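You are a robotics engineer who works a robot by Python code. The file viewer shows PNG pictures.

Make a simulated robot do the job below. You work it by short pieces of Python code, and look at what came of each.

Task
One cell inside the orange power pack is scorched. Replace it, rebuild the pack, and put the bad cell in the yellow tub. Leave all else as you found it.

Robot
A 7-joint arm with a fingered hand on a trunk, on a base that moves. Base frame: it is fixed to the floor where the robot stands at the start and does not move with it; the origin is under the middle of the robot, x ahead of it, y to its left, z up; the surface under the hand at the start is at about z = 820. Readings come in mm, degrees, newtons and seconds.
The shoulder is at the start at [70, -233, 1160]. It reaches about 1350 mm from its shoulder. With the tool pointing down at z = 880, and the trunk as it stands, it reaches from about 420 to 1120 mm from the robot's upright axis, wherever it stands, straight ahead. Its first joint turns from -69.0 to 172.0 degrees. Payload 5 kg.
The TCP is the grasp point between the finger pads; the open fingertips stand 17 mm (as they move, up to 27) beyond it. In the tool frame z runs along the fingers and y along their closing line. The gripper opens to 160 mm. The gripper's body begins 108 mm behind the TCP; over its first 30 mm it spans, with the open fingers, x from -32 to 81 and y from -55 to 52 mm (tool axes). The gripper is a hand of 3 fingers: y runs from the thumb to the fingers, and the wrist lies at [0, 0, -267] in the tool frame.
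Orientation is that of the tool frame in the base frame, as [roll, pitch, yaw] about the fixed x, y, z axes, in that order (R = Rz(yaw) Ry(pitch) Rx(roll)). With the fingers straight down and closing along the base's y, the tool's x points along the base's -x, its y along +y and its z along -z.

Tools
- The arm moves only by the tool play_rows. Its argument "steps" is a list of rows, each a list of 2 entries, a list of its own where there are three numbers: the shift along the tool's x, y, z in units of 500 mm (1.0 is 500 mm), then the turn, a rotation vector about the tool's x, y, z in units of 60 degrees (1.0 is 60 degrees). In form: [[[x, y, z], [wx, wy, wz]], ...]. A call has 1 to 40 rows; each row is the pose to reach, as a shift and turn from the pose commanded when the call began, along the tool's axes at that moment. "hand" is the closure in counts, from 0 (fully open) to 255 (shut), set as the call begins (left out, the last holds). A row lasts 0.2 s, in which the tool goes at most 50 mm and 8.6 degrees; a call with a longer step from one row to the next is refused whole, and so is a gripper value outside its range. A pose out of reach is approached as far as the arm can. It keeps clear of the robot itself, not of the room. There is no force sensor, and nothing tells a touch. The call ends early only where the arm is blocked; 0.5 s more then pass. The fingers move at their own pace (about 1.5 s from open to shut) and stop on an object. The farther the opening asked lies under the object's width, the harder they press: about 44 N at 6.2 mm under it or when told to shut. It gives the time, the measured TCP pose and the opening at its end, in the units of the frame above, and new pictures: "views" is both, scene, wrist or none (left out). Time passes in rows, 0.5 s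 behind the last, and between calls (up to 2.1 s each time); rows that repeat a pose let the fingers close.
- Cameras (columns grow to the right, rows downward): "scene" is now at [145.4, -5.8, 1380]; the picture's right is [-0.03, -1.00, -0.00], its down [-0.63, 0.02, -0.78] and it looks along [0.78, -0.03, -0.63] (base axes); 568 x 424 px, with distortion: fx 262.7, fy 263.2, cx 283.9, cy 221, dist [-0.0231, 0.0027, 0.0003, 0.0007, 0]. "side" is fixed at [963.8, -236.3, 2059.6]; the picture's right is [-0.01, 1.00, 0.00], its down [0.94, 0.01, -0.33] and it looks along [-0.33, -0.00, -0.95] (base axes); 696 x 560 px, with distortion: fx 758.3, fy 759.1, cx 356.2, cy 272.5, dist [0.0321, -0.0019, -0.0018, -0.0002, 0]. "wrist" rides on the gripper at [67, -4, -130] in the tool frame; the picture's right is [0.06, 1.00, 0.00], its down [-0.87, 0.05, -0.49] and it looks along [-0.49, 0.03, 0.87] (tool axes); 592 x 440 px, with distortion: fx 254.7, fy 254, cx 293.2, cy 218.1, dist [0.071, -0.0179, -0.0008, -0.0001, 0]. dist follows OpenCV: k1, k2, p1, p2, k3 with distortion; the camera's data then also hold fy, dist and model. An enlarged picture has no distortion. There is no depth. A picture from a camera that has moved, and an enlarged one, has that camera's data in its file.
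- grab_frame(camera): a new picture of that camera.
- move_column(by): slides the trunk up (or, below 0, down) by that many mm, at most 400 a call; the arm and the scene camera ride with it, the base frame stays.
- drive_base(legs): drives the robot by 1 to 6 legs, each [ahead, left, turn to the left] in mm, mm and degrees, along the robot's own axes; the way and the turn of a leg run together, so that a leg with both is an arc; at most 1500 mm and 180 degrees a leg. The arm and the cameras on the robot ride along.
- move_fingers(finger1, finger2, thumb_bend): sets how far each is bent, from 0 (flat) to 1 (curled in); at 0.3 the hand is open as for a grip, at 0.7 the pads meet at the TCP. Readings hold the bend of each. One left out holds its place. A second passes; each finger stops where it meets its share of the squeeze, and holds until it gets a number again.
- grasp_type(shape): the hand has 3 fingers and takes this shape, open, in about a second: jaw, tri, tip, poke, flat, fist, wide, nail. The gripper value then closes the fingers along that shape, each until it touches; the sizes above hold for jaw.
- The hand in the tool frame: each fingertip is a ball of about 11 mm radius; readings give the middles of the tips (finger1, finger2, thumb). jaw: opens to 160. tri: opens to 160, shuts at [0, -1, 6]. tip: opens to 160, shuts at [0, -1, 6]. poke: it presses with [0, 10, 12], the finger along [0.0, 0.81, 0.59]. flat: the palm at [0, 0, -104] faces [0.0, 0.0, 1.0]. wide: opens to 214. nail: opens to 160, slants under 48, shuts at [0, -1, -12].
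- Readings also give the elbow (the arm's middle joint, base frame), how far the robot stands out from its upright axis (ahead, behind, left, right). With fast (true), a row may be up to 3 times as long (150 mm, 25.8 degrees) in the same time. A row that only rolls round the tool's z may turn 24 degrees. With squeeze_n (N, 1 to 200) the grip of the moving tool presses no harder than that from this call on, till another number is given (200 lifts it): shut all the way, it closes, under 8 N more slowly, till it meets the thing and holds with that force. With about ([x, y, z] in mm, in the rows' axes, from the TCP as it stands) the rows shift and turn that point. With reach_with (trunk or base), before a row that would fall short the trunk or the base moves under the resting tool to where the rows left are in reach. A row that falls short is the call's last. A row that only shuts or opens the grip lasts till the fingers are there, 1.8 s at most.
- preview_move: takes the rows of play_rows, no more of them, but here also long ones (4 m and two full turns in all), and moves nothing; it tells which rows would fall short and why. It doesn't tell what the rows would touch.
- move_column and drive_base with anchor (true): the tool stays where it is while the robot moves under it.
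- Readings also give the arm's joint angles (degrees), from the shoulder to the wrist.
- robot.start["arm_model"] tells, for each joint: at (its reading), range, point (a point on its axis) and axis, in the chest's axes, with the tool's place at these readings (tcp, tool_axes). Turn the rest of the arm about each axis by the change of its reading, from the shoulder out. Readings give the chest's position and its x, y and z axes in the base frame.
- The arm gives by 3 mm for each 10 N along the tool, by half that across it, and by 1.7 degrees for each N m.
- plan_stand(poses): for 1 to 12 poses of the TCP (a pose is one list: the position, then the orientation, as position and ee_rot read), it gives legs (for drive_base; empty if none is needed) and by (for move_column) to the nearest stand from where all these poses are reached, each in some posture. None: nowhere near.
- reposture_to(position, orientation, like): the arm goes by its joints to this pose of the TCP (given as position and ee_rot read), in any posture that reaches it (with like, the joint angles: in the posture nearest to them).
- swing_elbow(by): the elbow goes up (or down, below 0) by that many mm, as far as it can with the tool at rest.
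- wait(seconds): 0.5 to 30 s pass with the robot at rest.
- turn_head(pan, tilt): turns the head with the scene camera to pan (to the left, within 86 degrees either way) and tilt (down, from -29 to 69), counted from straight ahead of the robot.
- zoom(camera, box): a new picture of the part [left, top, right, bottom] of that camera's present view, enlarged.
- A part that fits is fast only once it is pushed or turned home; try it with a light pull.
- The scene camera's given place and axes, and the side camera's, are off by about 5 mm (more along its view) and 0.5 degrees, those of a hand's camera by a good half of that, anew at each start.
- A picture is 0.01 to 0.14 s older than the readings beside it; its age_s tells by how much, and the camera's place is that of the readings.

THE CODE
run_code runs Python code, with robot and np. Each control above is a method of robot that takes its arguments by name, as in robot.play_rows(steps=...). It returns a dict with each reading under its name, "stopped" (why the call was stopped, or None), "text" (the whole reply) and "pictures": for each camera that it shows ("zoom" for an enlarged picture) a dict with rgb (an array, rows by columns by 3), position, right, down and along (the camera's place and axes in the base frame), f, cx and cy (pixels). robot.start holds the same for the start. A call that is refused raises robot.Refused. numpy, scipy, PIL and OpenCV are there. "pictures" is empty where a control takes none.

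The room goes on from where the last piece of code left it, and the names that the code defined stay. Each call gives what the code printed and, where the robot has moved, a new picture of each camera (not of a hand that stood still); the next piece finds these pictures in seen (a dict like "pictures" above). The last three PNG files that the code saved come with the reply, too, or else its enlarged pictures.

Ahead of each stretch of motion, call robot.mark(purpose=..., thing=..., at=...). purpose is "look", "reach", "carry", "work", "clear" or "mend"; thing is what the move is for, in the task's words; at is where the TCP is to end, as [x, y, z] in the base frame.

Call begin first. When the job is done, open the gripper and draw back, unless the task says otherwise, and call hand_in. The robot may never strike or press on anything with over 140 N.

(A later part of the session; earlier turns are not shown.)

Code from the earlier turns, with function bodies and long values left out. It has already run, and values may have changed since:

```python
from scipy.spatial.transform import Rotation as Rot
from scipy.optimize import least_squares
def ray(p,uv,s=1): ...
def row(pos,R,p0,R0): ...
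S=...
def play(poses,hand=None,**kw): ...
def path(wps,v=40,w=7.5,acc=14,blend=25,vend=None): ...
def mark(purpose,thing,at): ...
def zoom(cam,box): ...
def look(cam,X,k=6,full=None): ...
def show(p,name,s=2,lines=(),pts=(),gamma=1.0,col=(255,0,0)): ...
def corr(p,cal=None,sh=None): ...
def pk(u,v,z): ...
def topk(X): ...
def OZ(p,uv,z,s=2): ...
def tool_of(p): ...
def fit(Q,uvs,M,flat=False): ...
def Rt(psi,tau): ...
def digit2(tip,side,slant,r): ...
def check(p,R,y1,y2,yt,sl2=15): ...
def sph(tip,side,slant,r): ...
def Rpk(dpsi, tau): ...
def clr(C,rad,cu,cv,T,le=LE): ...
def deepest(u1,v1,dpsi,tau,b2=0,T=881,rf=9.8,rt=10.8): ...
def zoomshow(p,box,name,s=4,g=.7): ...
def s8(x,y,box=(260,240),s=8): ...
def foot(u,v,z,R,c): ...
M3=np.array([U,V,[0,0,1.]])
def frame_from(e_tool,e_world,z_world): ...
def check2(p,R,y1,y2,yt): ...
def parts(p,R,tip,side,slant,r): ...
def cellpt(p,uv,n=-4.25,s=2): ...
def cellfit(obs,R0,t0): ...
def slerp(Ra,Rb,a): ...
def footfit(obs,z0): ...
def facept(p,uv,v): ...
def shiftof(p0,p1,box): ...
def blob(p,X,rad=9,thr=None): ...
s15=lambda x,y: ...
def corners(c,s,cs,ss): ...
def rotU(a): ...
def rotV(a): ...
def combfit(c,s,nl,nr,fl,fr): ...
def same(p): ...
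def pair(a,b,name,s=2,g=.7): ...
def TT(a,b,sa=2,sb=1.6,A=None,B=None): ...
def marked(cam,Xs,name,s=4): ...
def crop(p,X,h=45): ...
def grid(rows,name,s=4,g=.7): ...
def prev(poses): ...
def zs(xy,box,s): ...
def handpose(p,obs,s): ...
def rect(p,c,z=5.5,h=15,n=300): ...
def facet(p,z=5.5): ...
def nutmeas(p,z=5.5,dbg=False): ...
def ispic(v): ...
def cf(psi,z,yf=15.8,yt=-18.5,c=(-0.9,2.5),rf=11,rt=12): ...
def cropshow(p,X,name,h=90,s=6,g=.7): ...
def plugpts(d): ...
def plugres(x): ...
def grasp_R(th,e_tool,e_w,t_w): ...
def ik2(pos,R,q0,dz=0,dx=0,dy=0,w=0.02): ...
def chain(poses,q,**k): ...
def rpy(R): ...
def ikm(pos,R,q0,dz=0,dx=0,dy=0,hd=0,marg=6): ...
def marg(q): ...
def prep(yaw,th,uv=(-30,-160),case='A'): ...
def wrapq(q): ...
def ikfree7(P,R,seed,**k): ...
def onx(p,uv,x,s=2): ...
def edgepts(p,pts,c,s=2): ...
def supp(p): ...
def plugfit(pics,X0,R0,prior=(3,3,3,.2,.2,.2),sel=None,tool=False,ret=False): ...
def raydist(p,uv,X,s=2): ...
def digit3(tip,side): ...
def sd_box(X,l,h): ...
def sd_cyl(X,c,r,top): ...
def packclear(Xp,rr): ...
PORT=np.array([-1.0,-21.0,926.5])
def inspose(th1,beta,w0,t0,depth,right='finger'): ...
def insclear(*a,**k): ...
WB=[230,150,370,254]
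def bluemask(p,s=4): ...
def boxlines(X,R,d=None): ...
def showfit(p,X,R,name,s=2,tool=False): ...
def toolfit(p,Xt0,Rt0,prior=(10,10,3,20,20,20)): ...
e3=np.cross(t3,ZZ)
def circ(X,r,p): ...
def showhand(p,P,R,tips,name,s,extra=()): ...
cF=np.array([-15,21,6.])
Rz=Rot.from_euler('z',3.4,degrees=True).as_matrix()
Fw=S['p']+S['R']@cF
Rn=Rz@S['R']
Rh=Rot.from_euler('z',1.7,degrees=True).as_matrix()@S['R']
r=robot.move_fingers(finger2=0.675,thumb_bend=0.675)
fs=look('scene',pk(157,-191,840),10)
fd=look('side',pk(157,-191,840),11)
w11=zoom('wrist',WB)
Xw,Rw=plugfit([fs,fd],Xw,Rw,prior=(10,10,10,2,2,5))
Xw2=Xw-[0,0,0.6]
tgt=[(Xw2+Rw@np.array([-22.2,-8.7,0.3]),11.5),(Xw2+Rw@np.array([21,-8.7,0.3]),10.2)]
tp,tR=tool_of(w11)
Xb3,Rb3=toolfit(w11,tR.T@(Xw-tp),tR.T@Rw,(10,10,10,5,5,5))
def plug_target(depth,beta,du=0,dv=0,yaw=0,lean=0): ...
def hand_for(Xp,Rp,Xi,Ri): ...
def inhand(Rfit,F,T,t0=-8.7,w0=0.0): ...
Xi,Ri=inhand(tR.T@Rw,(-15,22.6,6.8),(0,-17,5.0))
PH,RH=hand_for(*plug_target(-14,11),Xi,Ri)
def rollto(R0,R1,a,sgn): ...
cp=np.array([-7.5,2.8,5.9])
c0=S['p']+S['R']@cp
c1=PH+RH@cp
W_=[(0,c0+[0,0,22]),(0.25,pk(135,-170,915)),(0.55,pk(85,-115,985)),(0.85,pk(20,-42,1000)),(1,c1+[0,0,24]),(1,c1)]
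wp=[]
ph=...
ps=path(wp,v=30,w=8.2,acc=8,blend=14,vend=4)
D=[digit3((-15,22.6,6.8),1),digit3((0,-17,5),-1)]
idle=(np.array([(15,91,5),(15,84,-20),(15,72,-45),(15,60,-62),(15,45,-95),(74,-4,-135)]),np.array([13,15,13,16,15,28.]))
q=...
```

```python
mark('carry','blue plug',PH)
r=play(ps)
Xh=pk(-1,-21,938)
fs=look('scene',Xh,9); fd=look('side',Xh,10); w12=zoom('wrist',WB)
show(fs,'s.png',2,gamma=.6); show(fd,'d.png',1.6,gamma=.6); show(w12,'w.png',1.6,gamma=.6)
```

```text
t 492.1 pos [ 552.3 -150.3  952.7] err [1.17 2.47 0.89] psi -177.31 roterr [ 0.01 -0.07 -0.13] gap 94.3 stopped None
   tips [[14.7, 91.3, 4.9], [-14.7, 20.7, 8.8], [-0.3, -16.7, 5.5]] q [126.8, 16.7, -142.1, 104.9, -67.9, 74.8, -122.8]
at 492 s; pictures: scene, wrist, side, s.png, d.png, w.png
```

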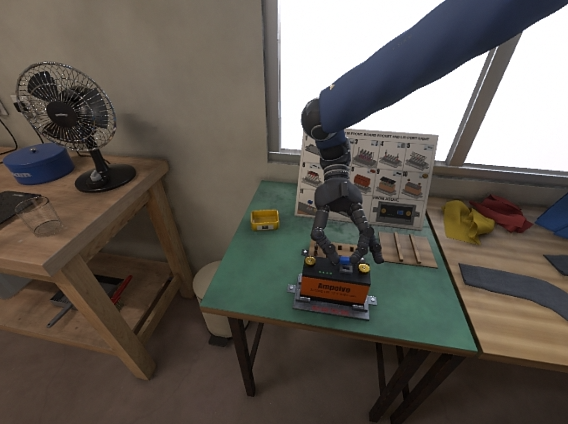

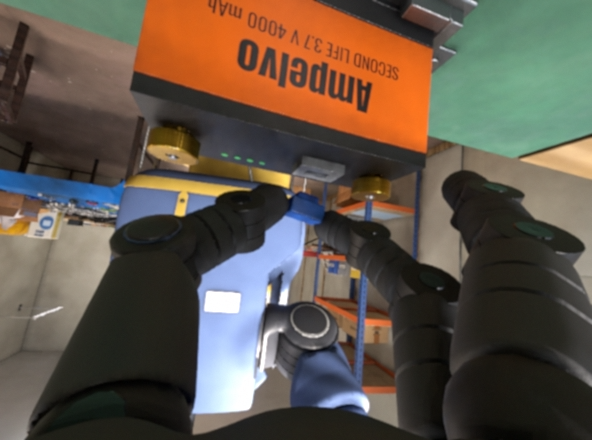

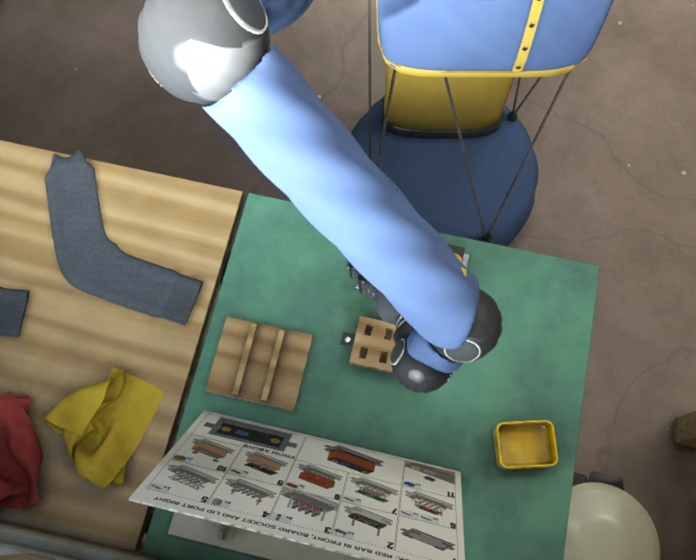

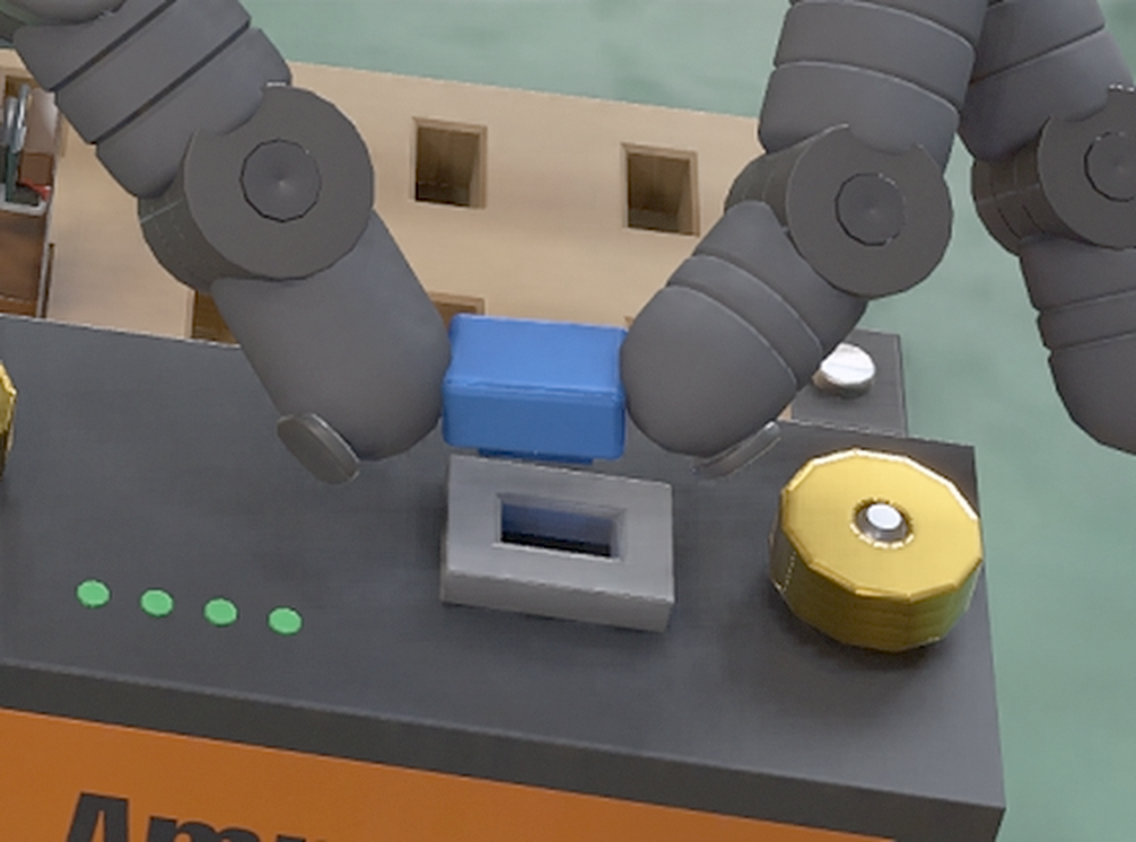

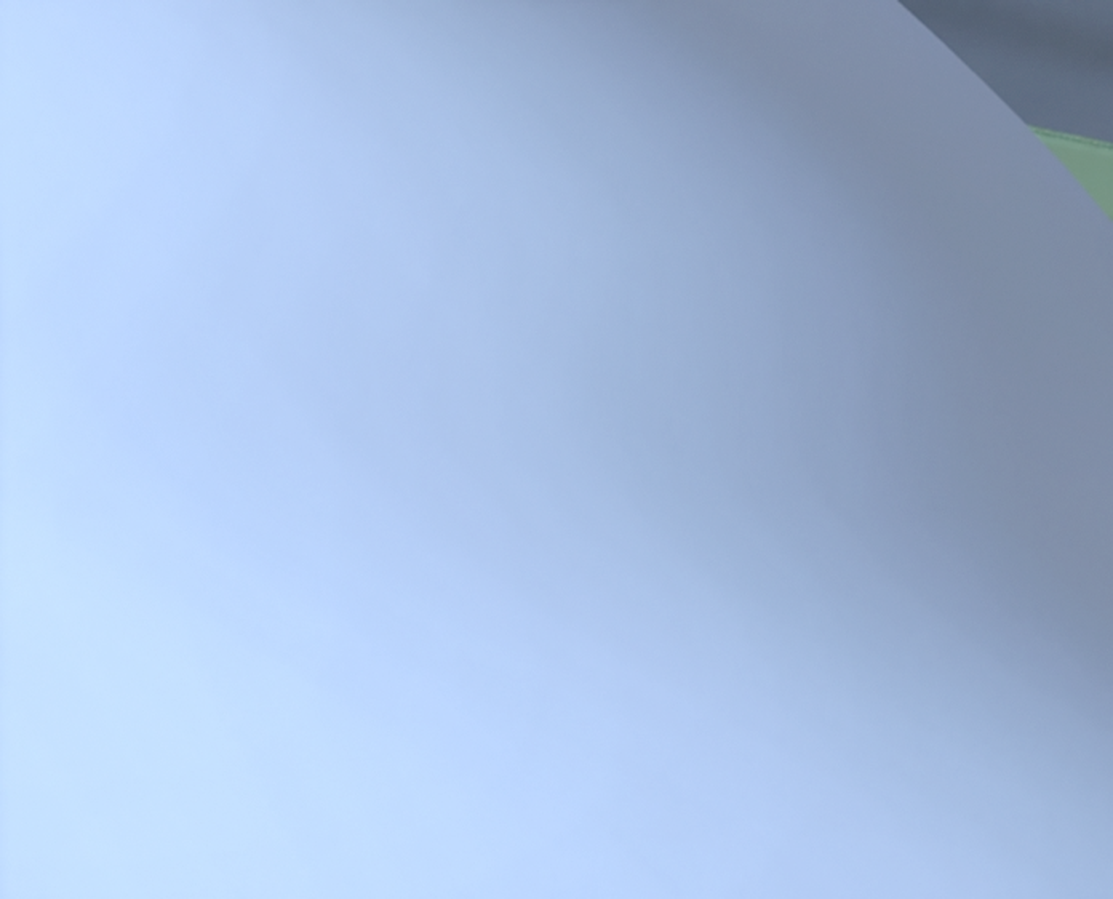

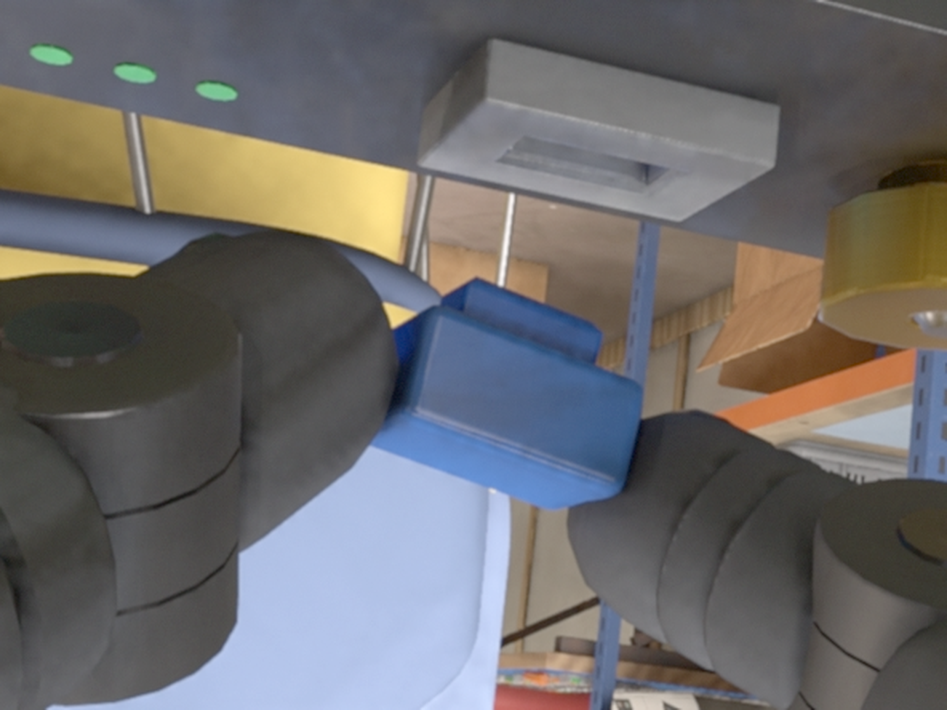

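```python
def views(zc=938):
    a=look('scene',pk(-1,-21,zc),6); b=zoom('wrist',[262,150,361,224]) if zc>934 else zoom('wrist',[262,165,361,239]); return a,b
vs_=look('scene',pk(-1,-21,938),6); vs_=cropshow(vs_,pk(-1,-21,938),'s.png',85,6)
vw_=zoom('wrist',[272,152,372,230]); show(vw_,'w.png',2.2,gamma=.6); print(vw_['rgb'].shape)
```

```text
(444, 592, 3)
at 492 s; pictures: s.png, w.png
```

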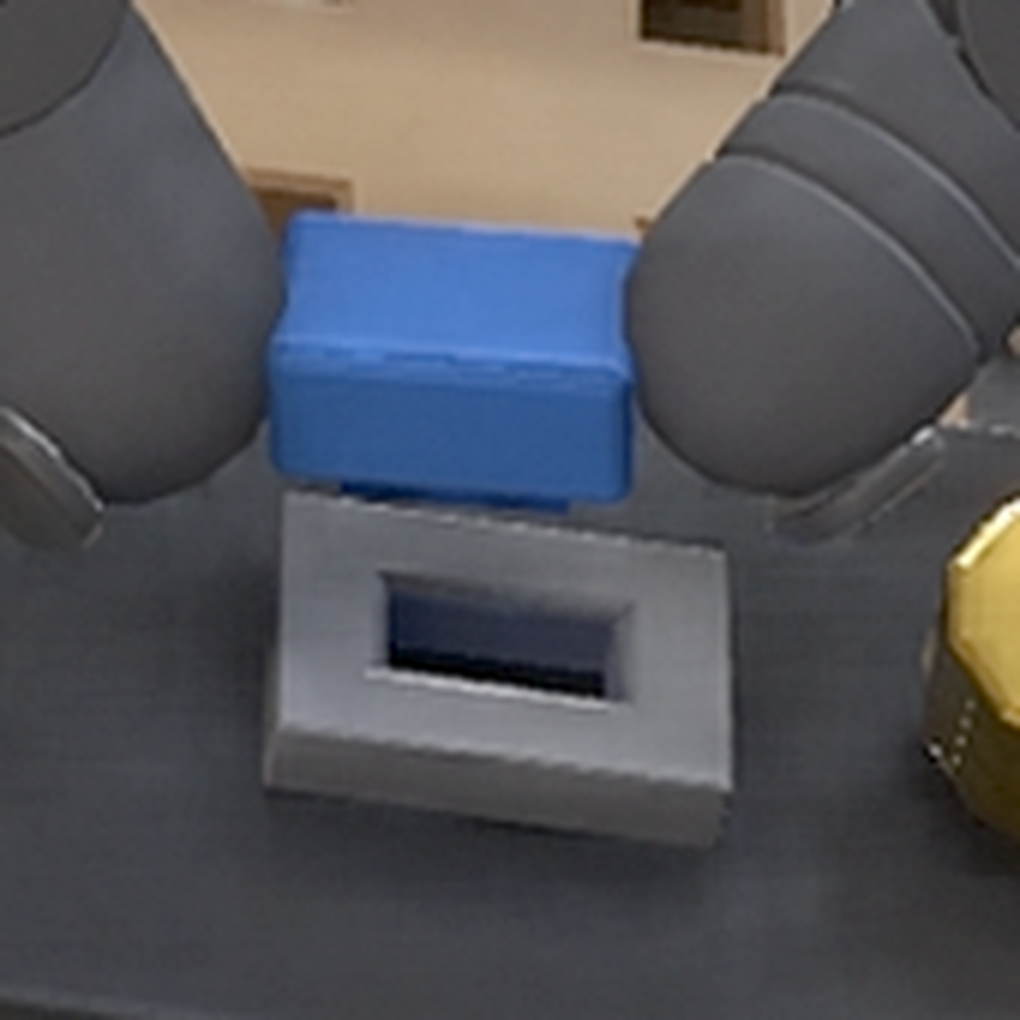

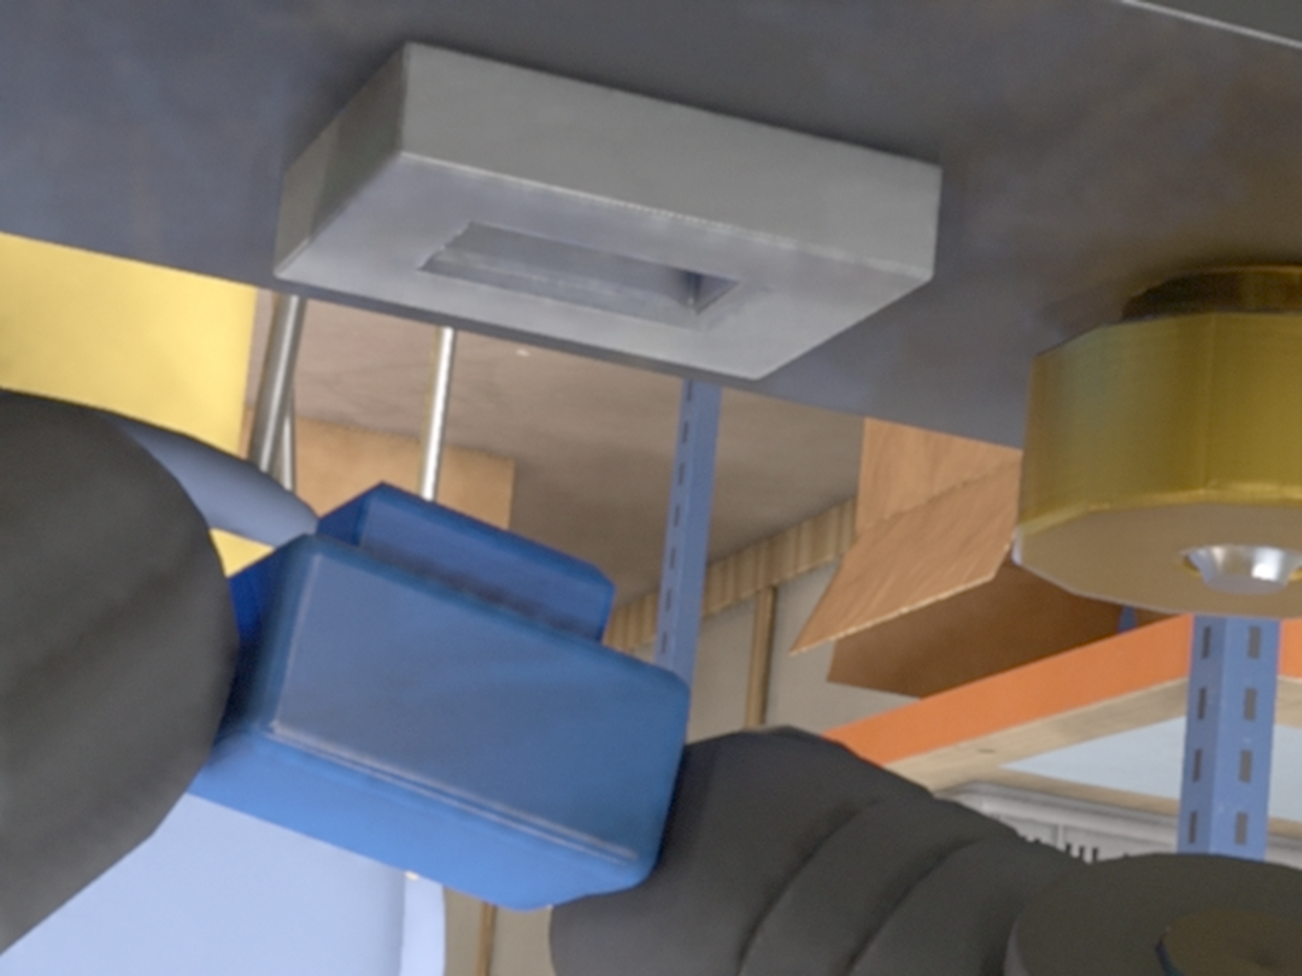

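```python
FR={'fL':(9.9,14,0),'fR':(9.9,-14,0),'nL':(-9.9,14,0),'nR':(-9.9,-14,0),'fLb':(9.9,14,-6),'fRb':(9.9,-14,-6),'nLb':(-9.9,14,-6),'nRb':(-9.9,-14,-6)}
def prays(p,pts,s,sh0=False):
    out=[]
    for uv in pts:
        o,d=ray(corr(p),uv,s); out.append((topk(o),M3@d))
    return out
def fitport(p,obs,s,yaw=None):
    """origin of the port in this camera's (pack) frame; z is held for the scene camera"""
    rs=prays(p,[obs[k] for k in obs],s); Xm=np.array([FR[k] for k in obs],float)
    def f(x):
        R=Rot.from_euler('z',x[3],degrees=True).as_matrix(); r=np.ravel([np.cross(x[:3]+R@X-o,d) for X,(o,d) in zip(Xm,rs)])
        return np.r_[r,(x[2]-926.5)*(10 if p['cam']=='scene' else 0.1),0 if yaw is None else (x[3]-yaw)*0.5]
    so=least_squares(f,[-1,-21,926.5,0]); print('port',so.x.round(2),'res',np.abs(so.fun).max().round(2)); return so.x
def sdrb(P,c,h,r): d=np.abs(P-c)-(np.array(h)-r); return np.linalg.norm(np.maximum(d,0),axis=-1)+np.minimum(d.max(-1),0)-r
def graze(o,d,part):
    c,h,r=((0,-5.5,0),(11,5.5,6.5),1.0) if part=='h' else ((0,0,0),(6.72,5.05,3.1),0.8)
    s0=-(o-np.array(c))@d; ss=s0+np.arange(-15,15,0.05); return sdrb(o+ss[:,None]*d,np.array(c),h,r).min()
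RNOM=np.array([[0,-1,0],[0,0,-1],[1,0,0.]]).T
def plugR(x): return Rot.from_euler('z',x[5],degrees=True).as_matrix()@Rot.from_euler('y',x[4],degrees=True).as_matrix()@Rot.from_euler('x',-x[3],degrees=True).as_matrix()@RNOM
def fitplug(items,x0):
    """x: tongue tip centre (du,dv,dz from the port), beta, lean, yaw"""
    rs=[]
    for p,s,po,hp,tp_ in items:
        Rz=Rot.from_euler('z',-po[3],degrees=True).as_matrix()
        for part,pts in (('h',hp),('t',tp_)):
            rs+=[(Rz@(o-po[:3]),Rz@d,part) for o,d in prays(p,pts,s)]
    def f(x):
        R=plugR(x); X=x[:3]-R@np.array([0,5.05,0]); return np.array([graze(R.T@(o-X),R.T@d,part) for o,d,part in rs])
    so=least_squares(f,x0,diff_step=None,x_scale=[1,1,1,5,5,5],loss='soft_l1',f_scale=.1); J=so.jac; sd=0.08*np.sqrt(np.diag(np.linalg.inv(J.T@J)))
    print('plug du,dv,dz,beta,lean,yaw',so.x.round(2),'+-',sd.round(2),'\n res',so.fun.round(2)); return so.x
poS=fitport(vs_,{'fL':(283,491),'fR':(727,549),'nL':(272,725),'nR':(733,788),'nLb':(263,790),'nRb':(717,848)},6)
poW=fitport(vw_,{'fL':(402,151),'fR':(934,276),'nL':(274,275),'nR':(759,380),'fLb':(409,42),'fRb':(943,167)},2.2)
HW=[(620,650),(670,672),(235,574),(295,540),(200,799),(330,843),(500,905),(560,904),(625,889),(689,710),(672,810),(659,860)]; TW=[(325,515),(375,487),(395,488),(490,525),(590,565),(613,595),(604,630)]
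HS=[(310,212),(470,227),(630,241),(270,400),(271,455),(290,476),(600,503),(634,430),(632,480)]; TS=[(380,499),(550,512),(341,490),(571,507)]
xp=fitplug([(vs_,6,poS,HS,TS),(vw_,2.2,poW,HW,TW)],np.array([0,2,14,8,0,0.]))
```

```text
port [ -1.1  -21.93 926.5   -0.03] res 0.16
port [ -2.67 -21.47 925.39  -0.46] res 0.31
plug du,dv,dz,beta,lean,yaw [-0.64  4.61 14.33  8.06  1.2  -4.89] +- [0.14 0.06 0.03 0.28 0.67 0.57] 
 res [-0.06 -0.12 -0.12  0.01 -0.    0.15 -0.01 -0.61 -0.43 -0.2  -0.4   0.4   0.08  0.14 -0.01 -0.03  0.04 -0.03 -0.04  0.16 -0.05 -0.09  0.    0.27
  0.19  0.26 -0.08 -0.05 -0.08 -0.16  0.35  0.31]
at 492 s; pictures: none, as the robot has not moved
```

```python
def overlay(p,s,po,x,name,g=.6):
    Rz=Rot.from_euler('z',po[3],degrees=True).as_matrix(); R=plugR(x); X=x[:3]-R@np.array([0,5.05,0])
    w=lambda L:np.array([pk(*(po[:3]+Rz@q)) for q in L])
    L=[w(l) for l in boxlines(X,R)]+[w([FR[k] for k in ('fL','fR','nR','nL','fL')]),w([(4.4,8,0),(4.4,-8,0),(-4.4,-8,0),(-4.4,8,0),(4.4,8,0)])]
    show(corr(p),name,s,lines=L,gamma=g)
overlay(vs_,6,poS,xp,'s.png'); overlay(vw_,2.2,poW,xp,'w.png')
```

```text
at 492 s; pictures: s.png, w.png
```

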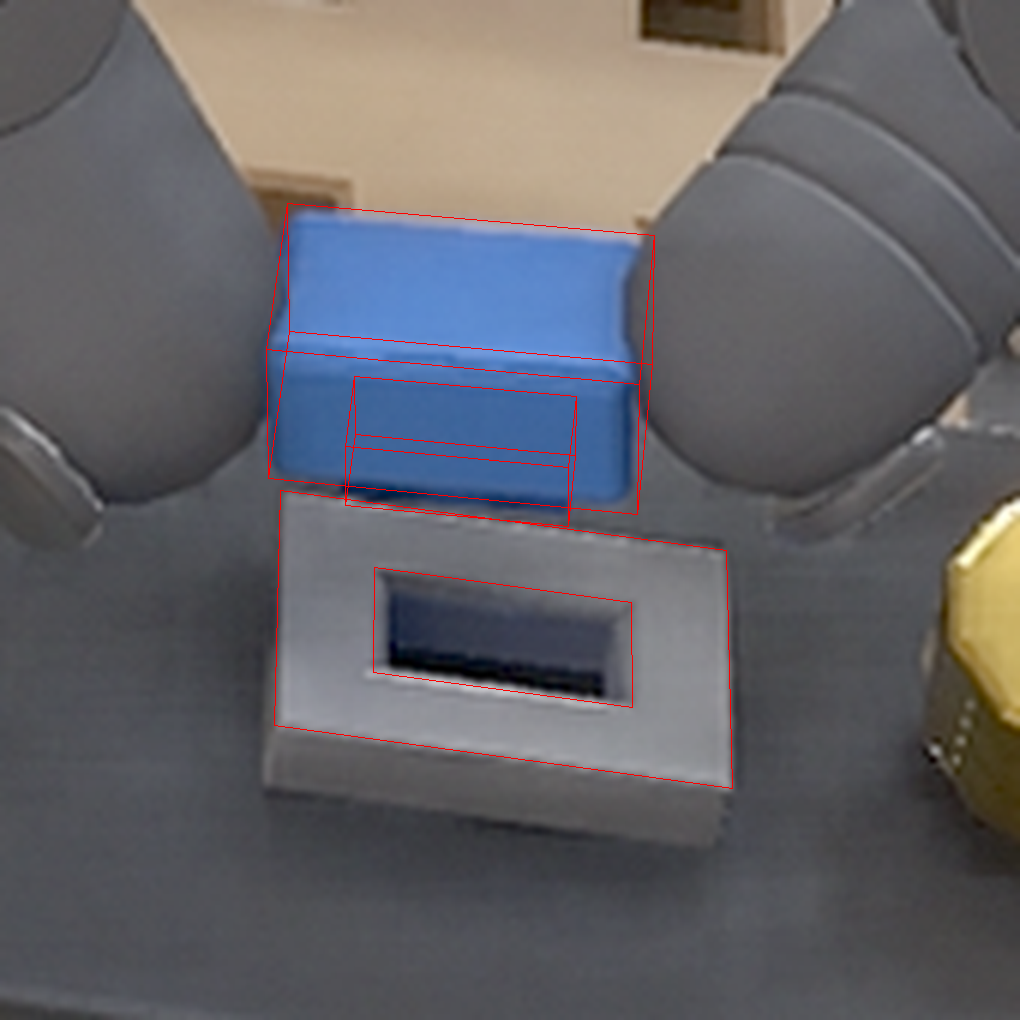

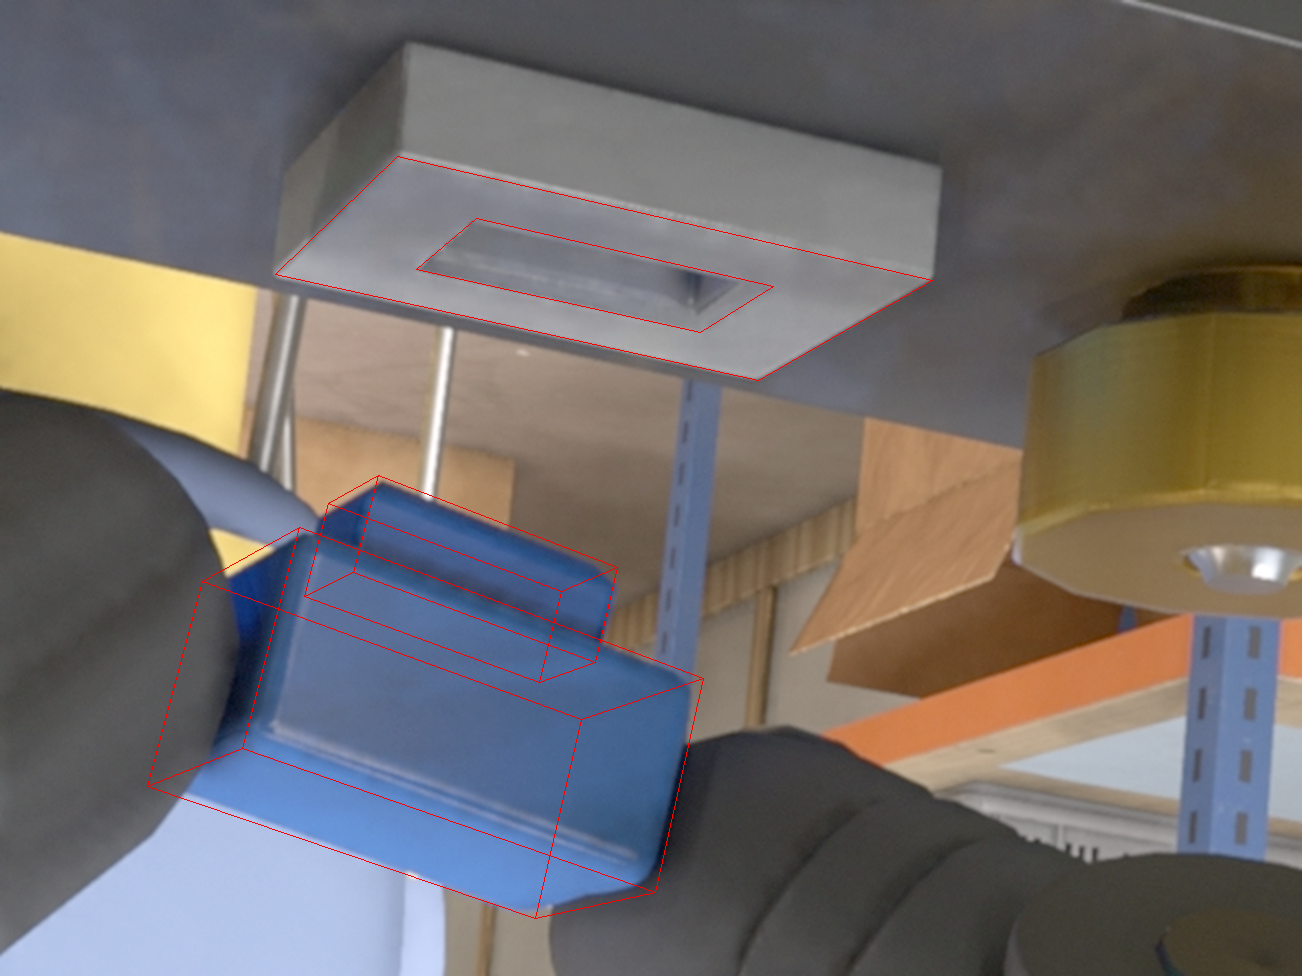

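```python
def state(p,po,x):
    """hand pose in the port's frame, plug pose in the hand"""
    tp,tR=tool_of(p); tp=tp+(np.array(corr(p)['position'])-np.array(corr(p,sh=np.zeros(6))['position']))
    Rz=Rot.from_euler('z',-po[3],degrees=True).as_matrix(); P=Rz@(topk(tp)-po[:3]); R=Rz@M3@tR
    Rp=plugR(x); return P,R,R.T@(x[:3]-P),R.T@Rp
Ph,Rh,tipI,RI=state(vw_,poW,xp); print('tongue tip in tool',tipI,'\n',RI)
FT=np.array([-14.9,21.8,7.8]); TT_=np.array([0,-16.9,5.2]); print('contacts',RI.T@(FT-tipI)+[0,5.05,0],RI.T@(TT_-tipI)+[0,5.05,0])
D=[digit3(FT,1),digit3(TT_,-1)]
PORT=np.array([-1.1,-21.9,926.5]); NUTR=OZ(fs,(882,516),935.7); print('nut',NUTR)
def packclear(Xp,rr):
    return [(sd_cyl(Xp,NUTR[:2],12.9,934.4)-rr).min(),(sd_box(Xp,PORT+[-9.9,-14,-20],PORT+[9.9,14,0])-rr).min(),(sd_box(Xp,(-30.7,-76,800),(29,74,920.5))-rr).min()]
def target(x):
    R=plugR(x)@RI.T; return x[:3]-R@tipI,R
for be in (7,9,11,13):
  for dz in (0,-1,-2,-3):
    P,R=target(np.array([0,0,dz,be,0,0.])); print(be,dz,[np.round(packclear(PORT+P+P_@R.T,r_),1).tolist() for P_,r_ in D])
L=[]
for P_,r_ in D:
    for c,r in list(zip(P_,r_))[:17]: L.append(circ(pk(*(PORT+Ph+Rh@c)),r,fs))
show(corr(fs),'s.png',2,lines=L,gamma=.6)
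```

```text
tongue tip in tool [ 1.32  6.24 16.79] 
 [[-0.37  0.73  0.58]
 [ 0.92  0.19  0.34]
 [ 0.14  0.66 -0.74]]
contacts [19.03 -9.69  2.54] [-22.4   -7.99  -0.14]
nut [ -0.83 -59.88 935.7 ]
7 0 [[1.0, 6.7, 10.3], [37.2, 2.4, 3.6]]
7 -1 [[0.4, 5.7, 9.3], [37.1, 1.7, 2.6]]
7 -2 [[-0.4, 4.8, 8.3], [37.1, 1.0, 1.6]]
7 -3 [[-0.8, 3.8, 7.3], [37.1, 0.4, 0.6]]
9 0 [[1.4, 7.2, 11.0], [37.5, 2.0, 2.7]]
9 -1 [[1.3, 6.2, 10.0], [37.5, 1.4, 1.7]]
9 -2 [[0.5, 5.2, 9.0], [37.4, 0.8, 0.7]]
9 -3 [[-0.3, 4.3, 8.0], [37.4, 0.2, -0.3]]
11 0 [[2.0, 7.7, 11.7], [37.8, 1.7, 1.7]]
11 -1 [[1.6, 6.7, 10.7], [37.8, 1.1, 0.7]]
11 -2 [[1.4, 5.7, 9.7], [37.8, 0.5, -0.3]]
11 -3 [[0.6, 4.7, 8.7], [37.8, 0.0, -1.3]]
13 0 [[2.7, 8.1, 12.4], [38.0, 1.4, 0.8]]
13 -1 [[2.2, 7.2, 11.4], [38.0, 0.9, -0.2]]
13 -2 [[1.9, 6.2, 10.4], [38.0, 0.4, -1.2]]
13 -3 [[1.5, 5.2, 9.4], [38.0, -0.1, -2.2]]
at 492 s; pictures: s.png
```

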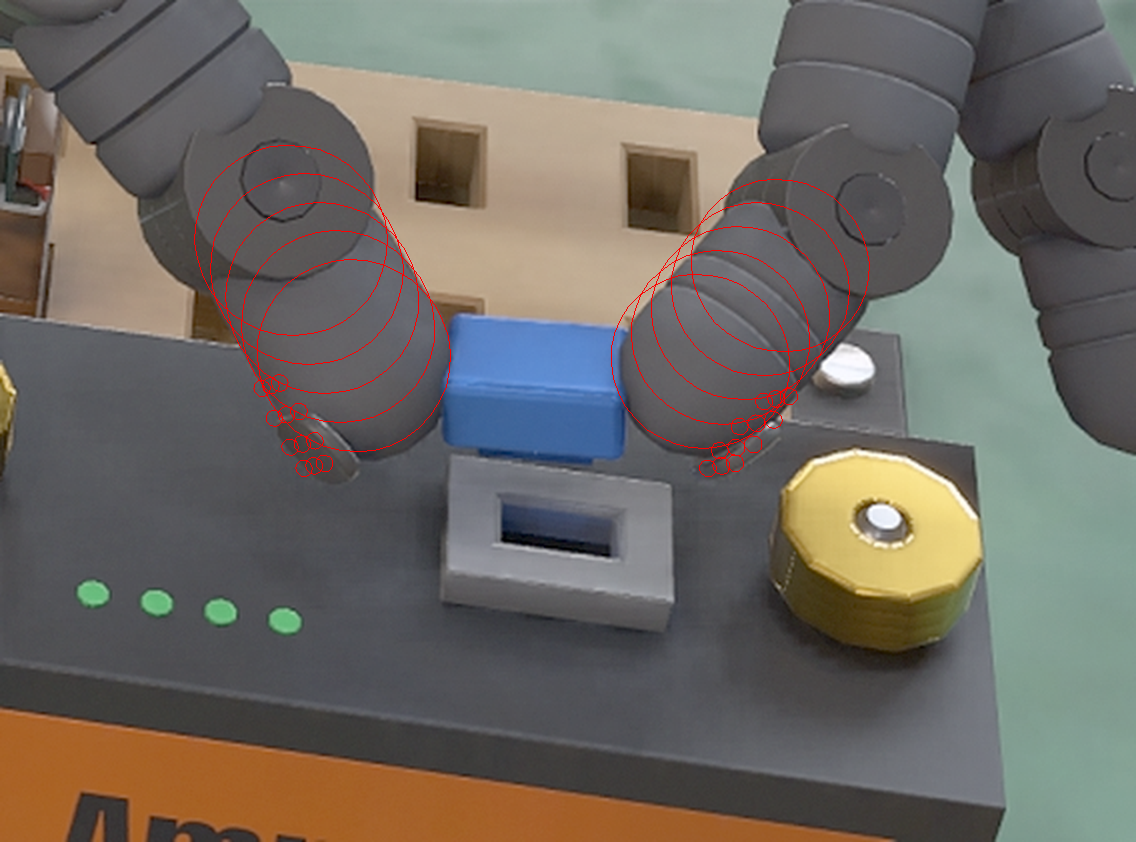

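```python
def moveplug(xnow,xnew,n=5,**kw):
    tip=S['p']+S['R']@tipI; dR=M3.T@plugR(xnew)@plugR(xnow).T@M3; rv=Rot.from_matrix(dR).as_rotvec(); d=M3.T@(xnew[:3]-xnow[:3]); poses=[]
    for a_ in (1-np.cos(np.pi*np.arange(1,n+1)/n))/2:
        h=min(1,a_*1.5); R=Rot.from_rotvec(rv*h).as_matrix()@S['R']; poses.append((tip+d*[h,h,a_]-R@tipI,R))
    return play(poses,**kw)
xp[5]=-5.2
r=moveplug(xp,np.array([0,0,2.8,9.5,0,0.]),6)
vs_=cropshow(look('scene',pk(-1,-21,934),6),pk(-1,-21,934),'s.png',85,6)
vw_=zoom('wrist',[268,165,368,243]); show(vw_,'w.png',2.2,gamma=.6)
```

```text
t 493.8 pos [ 550.6 -154.4  941.6] err [0.59 1.6  1.36] psi -171.83 roterr [-0.05 -0.17  0.1 ] gap 94.3 stopped None
   tips [[14.7, 91.3, 4.9], [-14.7, 20.7, 8.8], [-0.3, -16.7, 5.5]] q [127.6, 12.3, -144.8, 105.1, -68.1, 73.5, -127.5]
at 494 s; pictures: scene, wrist, side, s.png, w.png
```

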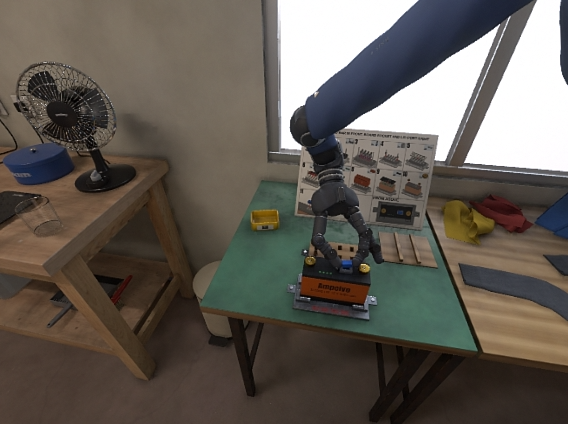

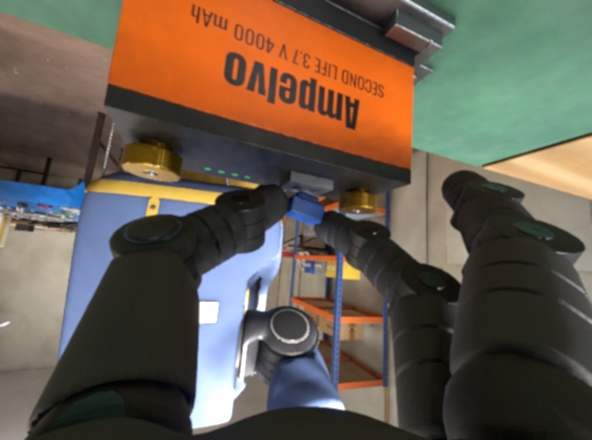

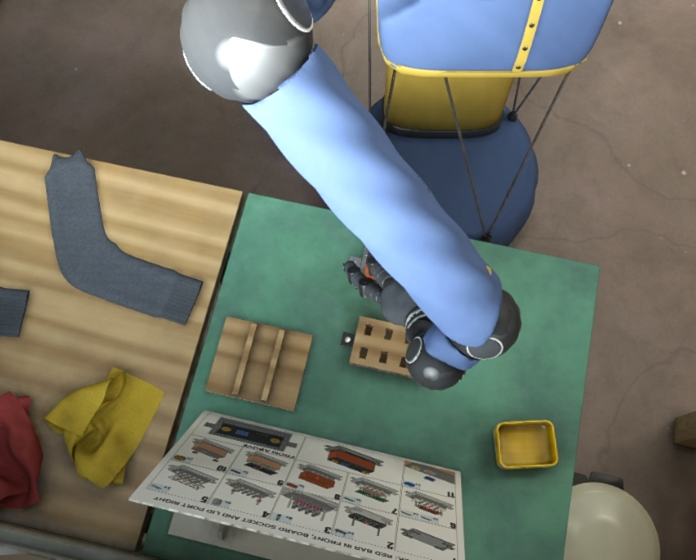

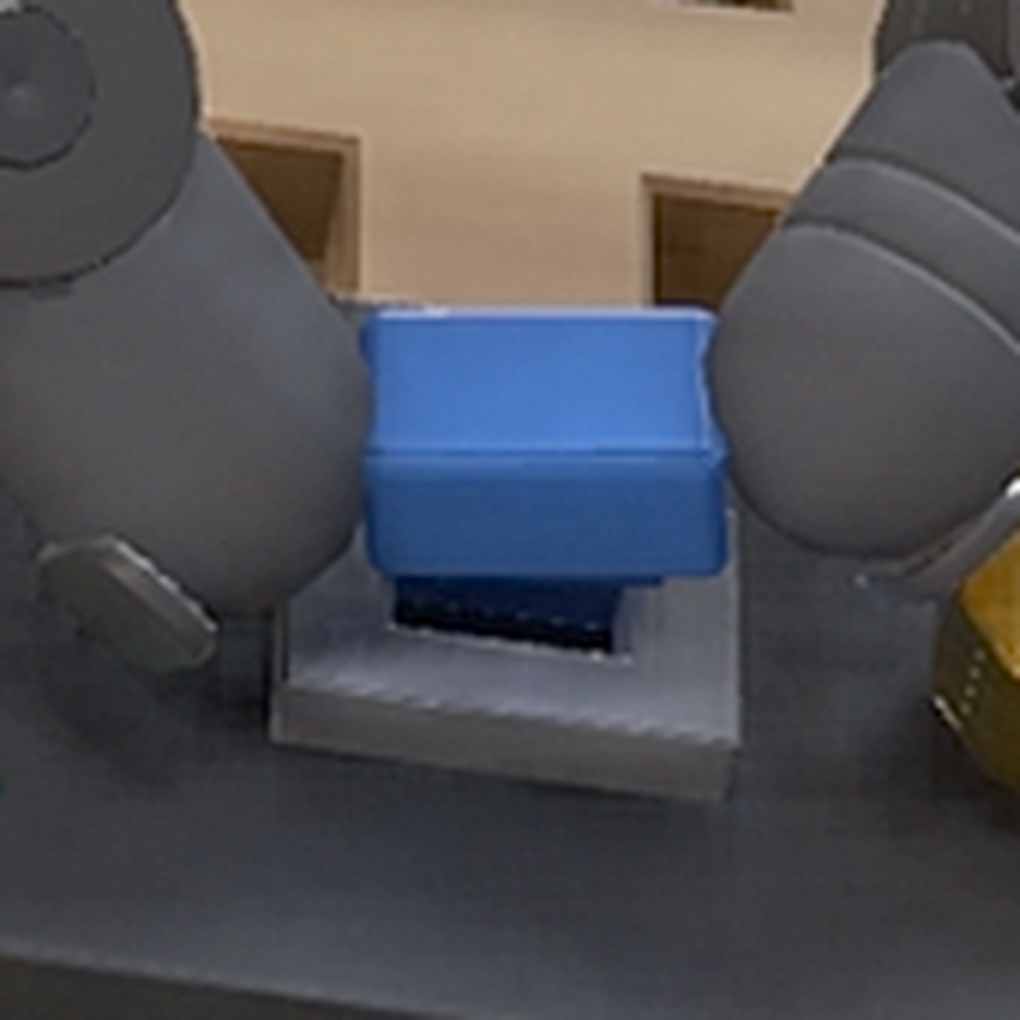

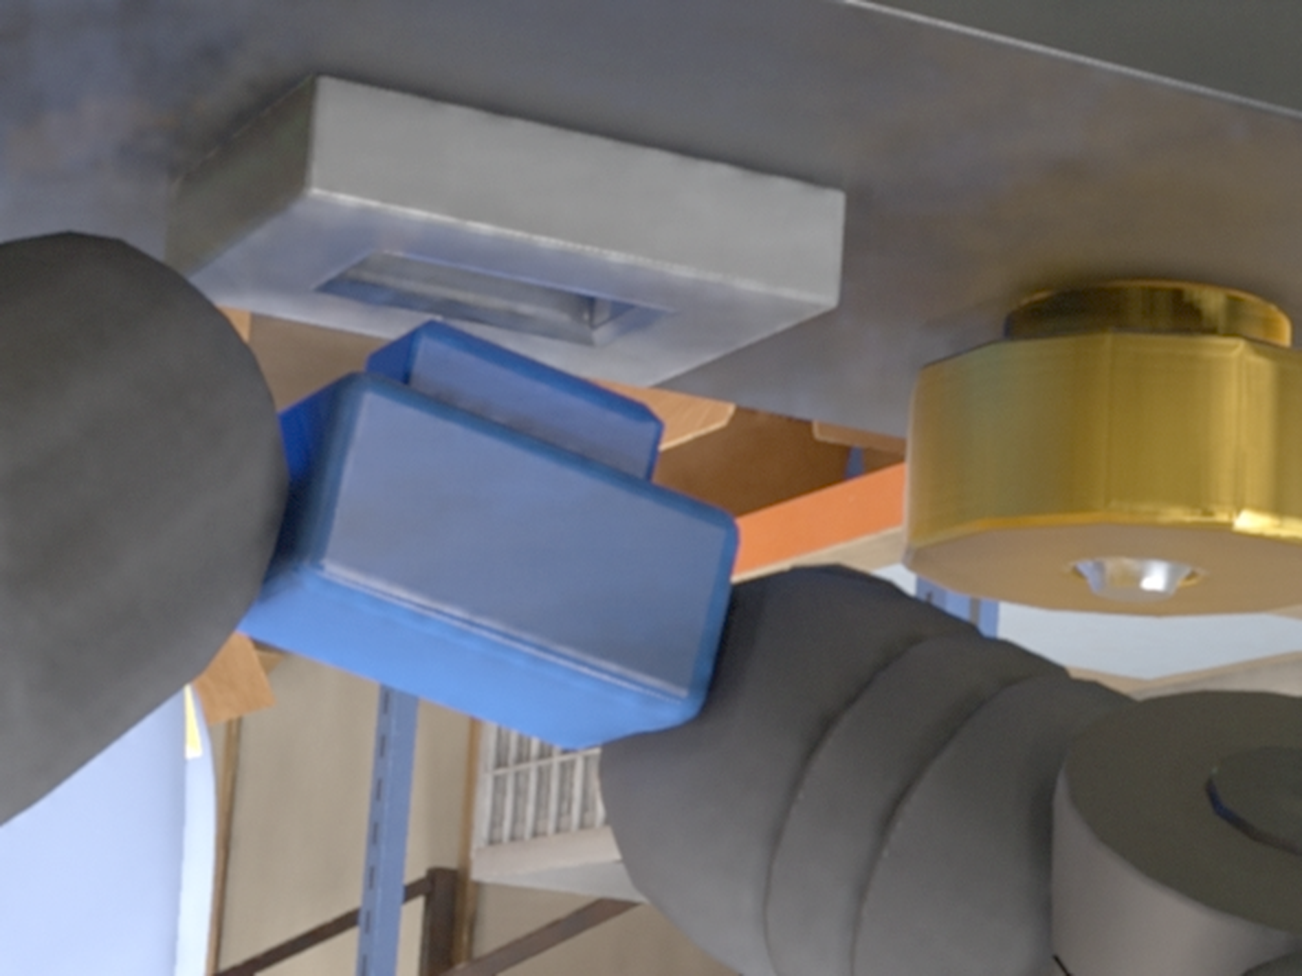

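```python
FR.update({'cfL':(4.3,8,0),'cfR':(4.3,-8,0),'cnL':(-4.3,8,0),'cnR':(-4.3,-8,0)})
poS=fitport(vs_,{'nL':(284,679),'nR':(741,743),'nLb':(272,743),'nRb':(725,802),'cnL':(384,627),'cnR':(637,662)},6,0)
poW=fitport(vw_,{'fL':(309,189),'fR':(837,306),'fLb':(316,75),'fRb':(846,192),'cfL':(381,250),'cnL':(316,289),'cfR':(678,313),'cnR':(600,346)},2.2,0)
HW=[(665,487),(720,510),(285,410),(345,377),(250,637),(400,690),(550,742),(610,741),(670,726),(737,550),(721,640),(708,695)]; TW=[(375,352),(420,325),(445,324),(540,362),(640,402),(662,432),(654,470)]
HS=[(390,309),(550,308),(700,309),(367,500),(369,555),(385,575),(690,576),(726,520),(725,555)]; TS=[(640,586),(662,582)]
xp=fitplug([(vs_,6,poS,HS,TS),(vw_,2.2,poW,HW,TW)],np.array([0,0,3,9,0,0.]))
overlay(vs_,6,poS,xp,'s.png'); overlay(vw_,2.2,poW,xp,'w.png')
```

```text
port [ -0.99 -21.81 926.5    0.06] res 0.19
port [ -3.47 -22.23 925.39   0.13] res 0.26
plug du,dv,dz,beta,lean,yaw [-0.01 -1.97  3.47 10.2   0.93  0.44] +- [0.11 0.06 0.03 0.26 0.56 0.46] 
 res [ 0.    0.07  0.01 -0.2  -0.1   0.21  0.15 -0.31 -0.44 -0.28  0.05  0.05 -0.04  0.11 -0.02  0.04  0.08  0.06 -0.17 -0.12 -0.08  0.14  0.12  0.4
  0.08  0.   -0.04 -0.08  0.23  0.28]
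at 494 s; pictures: s.png, w.png
```

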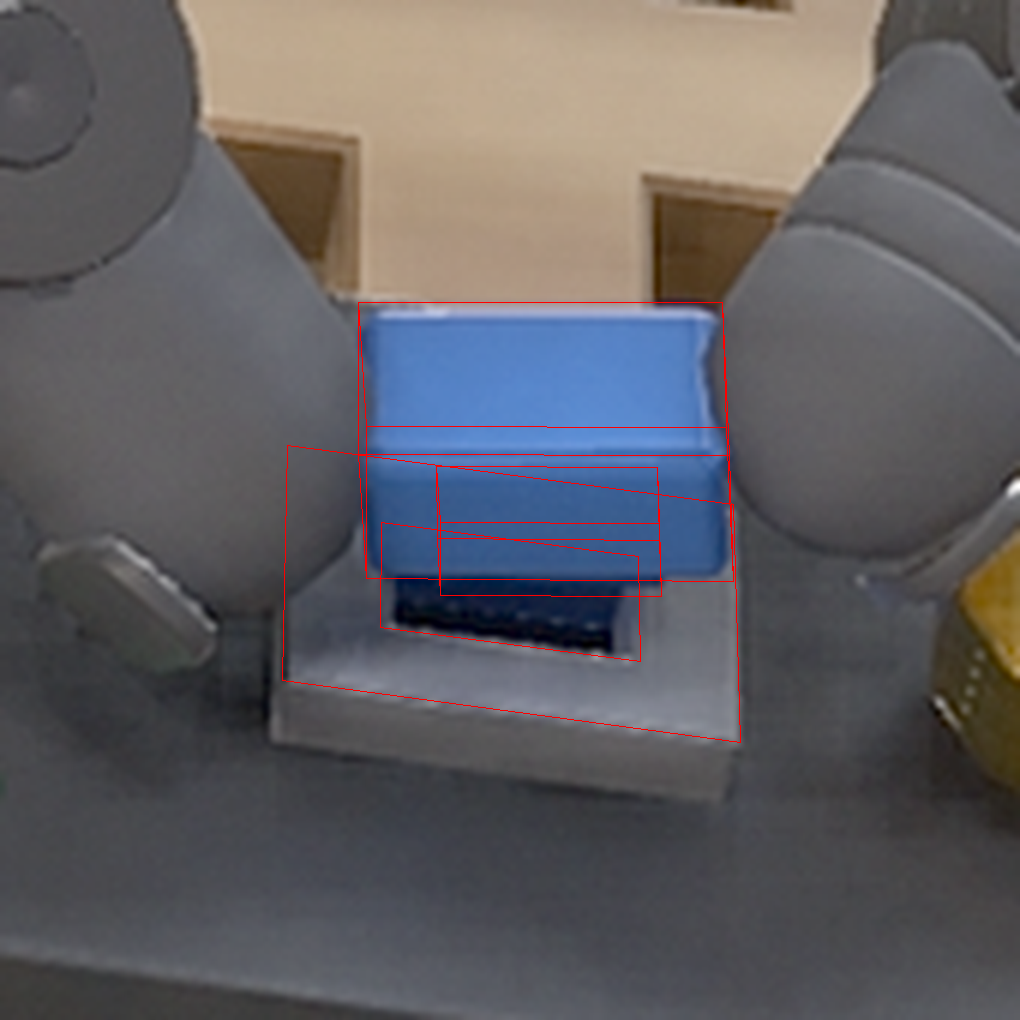

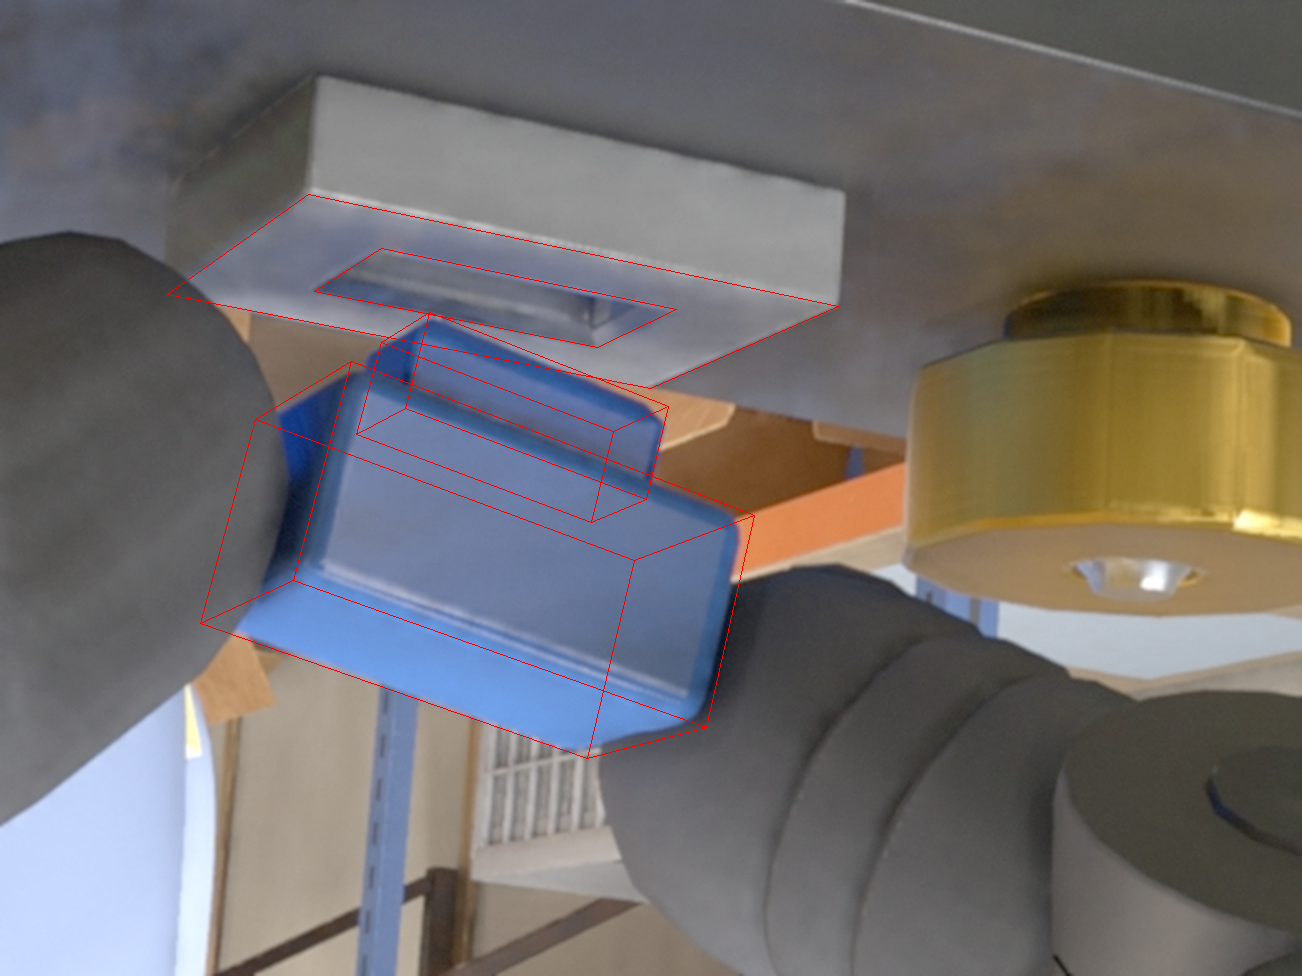

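```python
r=moveplug(xp,np.array([0,-0.2,0.6,9.2,0.5,0.2]),4)
vs_=cropshow(look('scene',pk(-1,-21,934),6),pk(-1,-21,934),'s.png',85,6)
vw_=zoom('wrist',[268,165,368,243]); show(vw_,'w.png',2.2,gamma=.6)
```

```text
t 494.9 pos [ 551.1 -153.2  937.4] err [ 0.81  1.31 -0.21] psi -172.30 roterr [ 0.04 -0.27 -0.15] gap 94.3 stopped None
   tips [[14.7, 91.3, 4.9], [-14.7, 20.7, 8.8], [-0.3, -16.7, 5.5]] q [127.1, 13.7, -143.7, 105.4, -67.4, 72.5, -126.0]
at 495 s; pictures: scene, wrist, side, s.png, w.png
```

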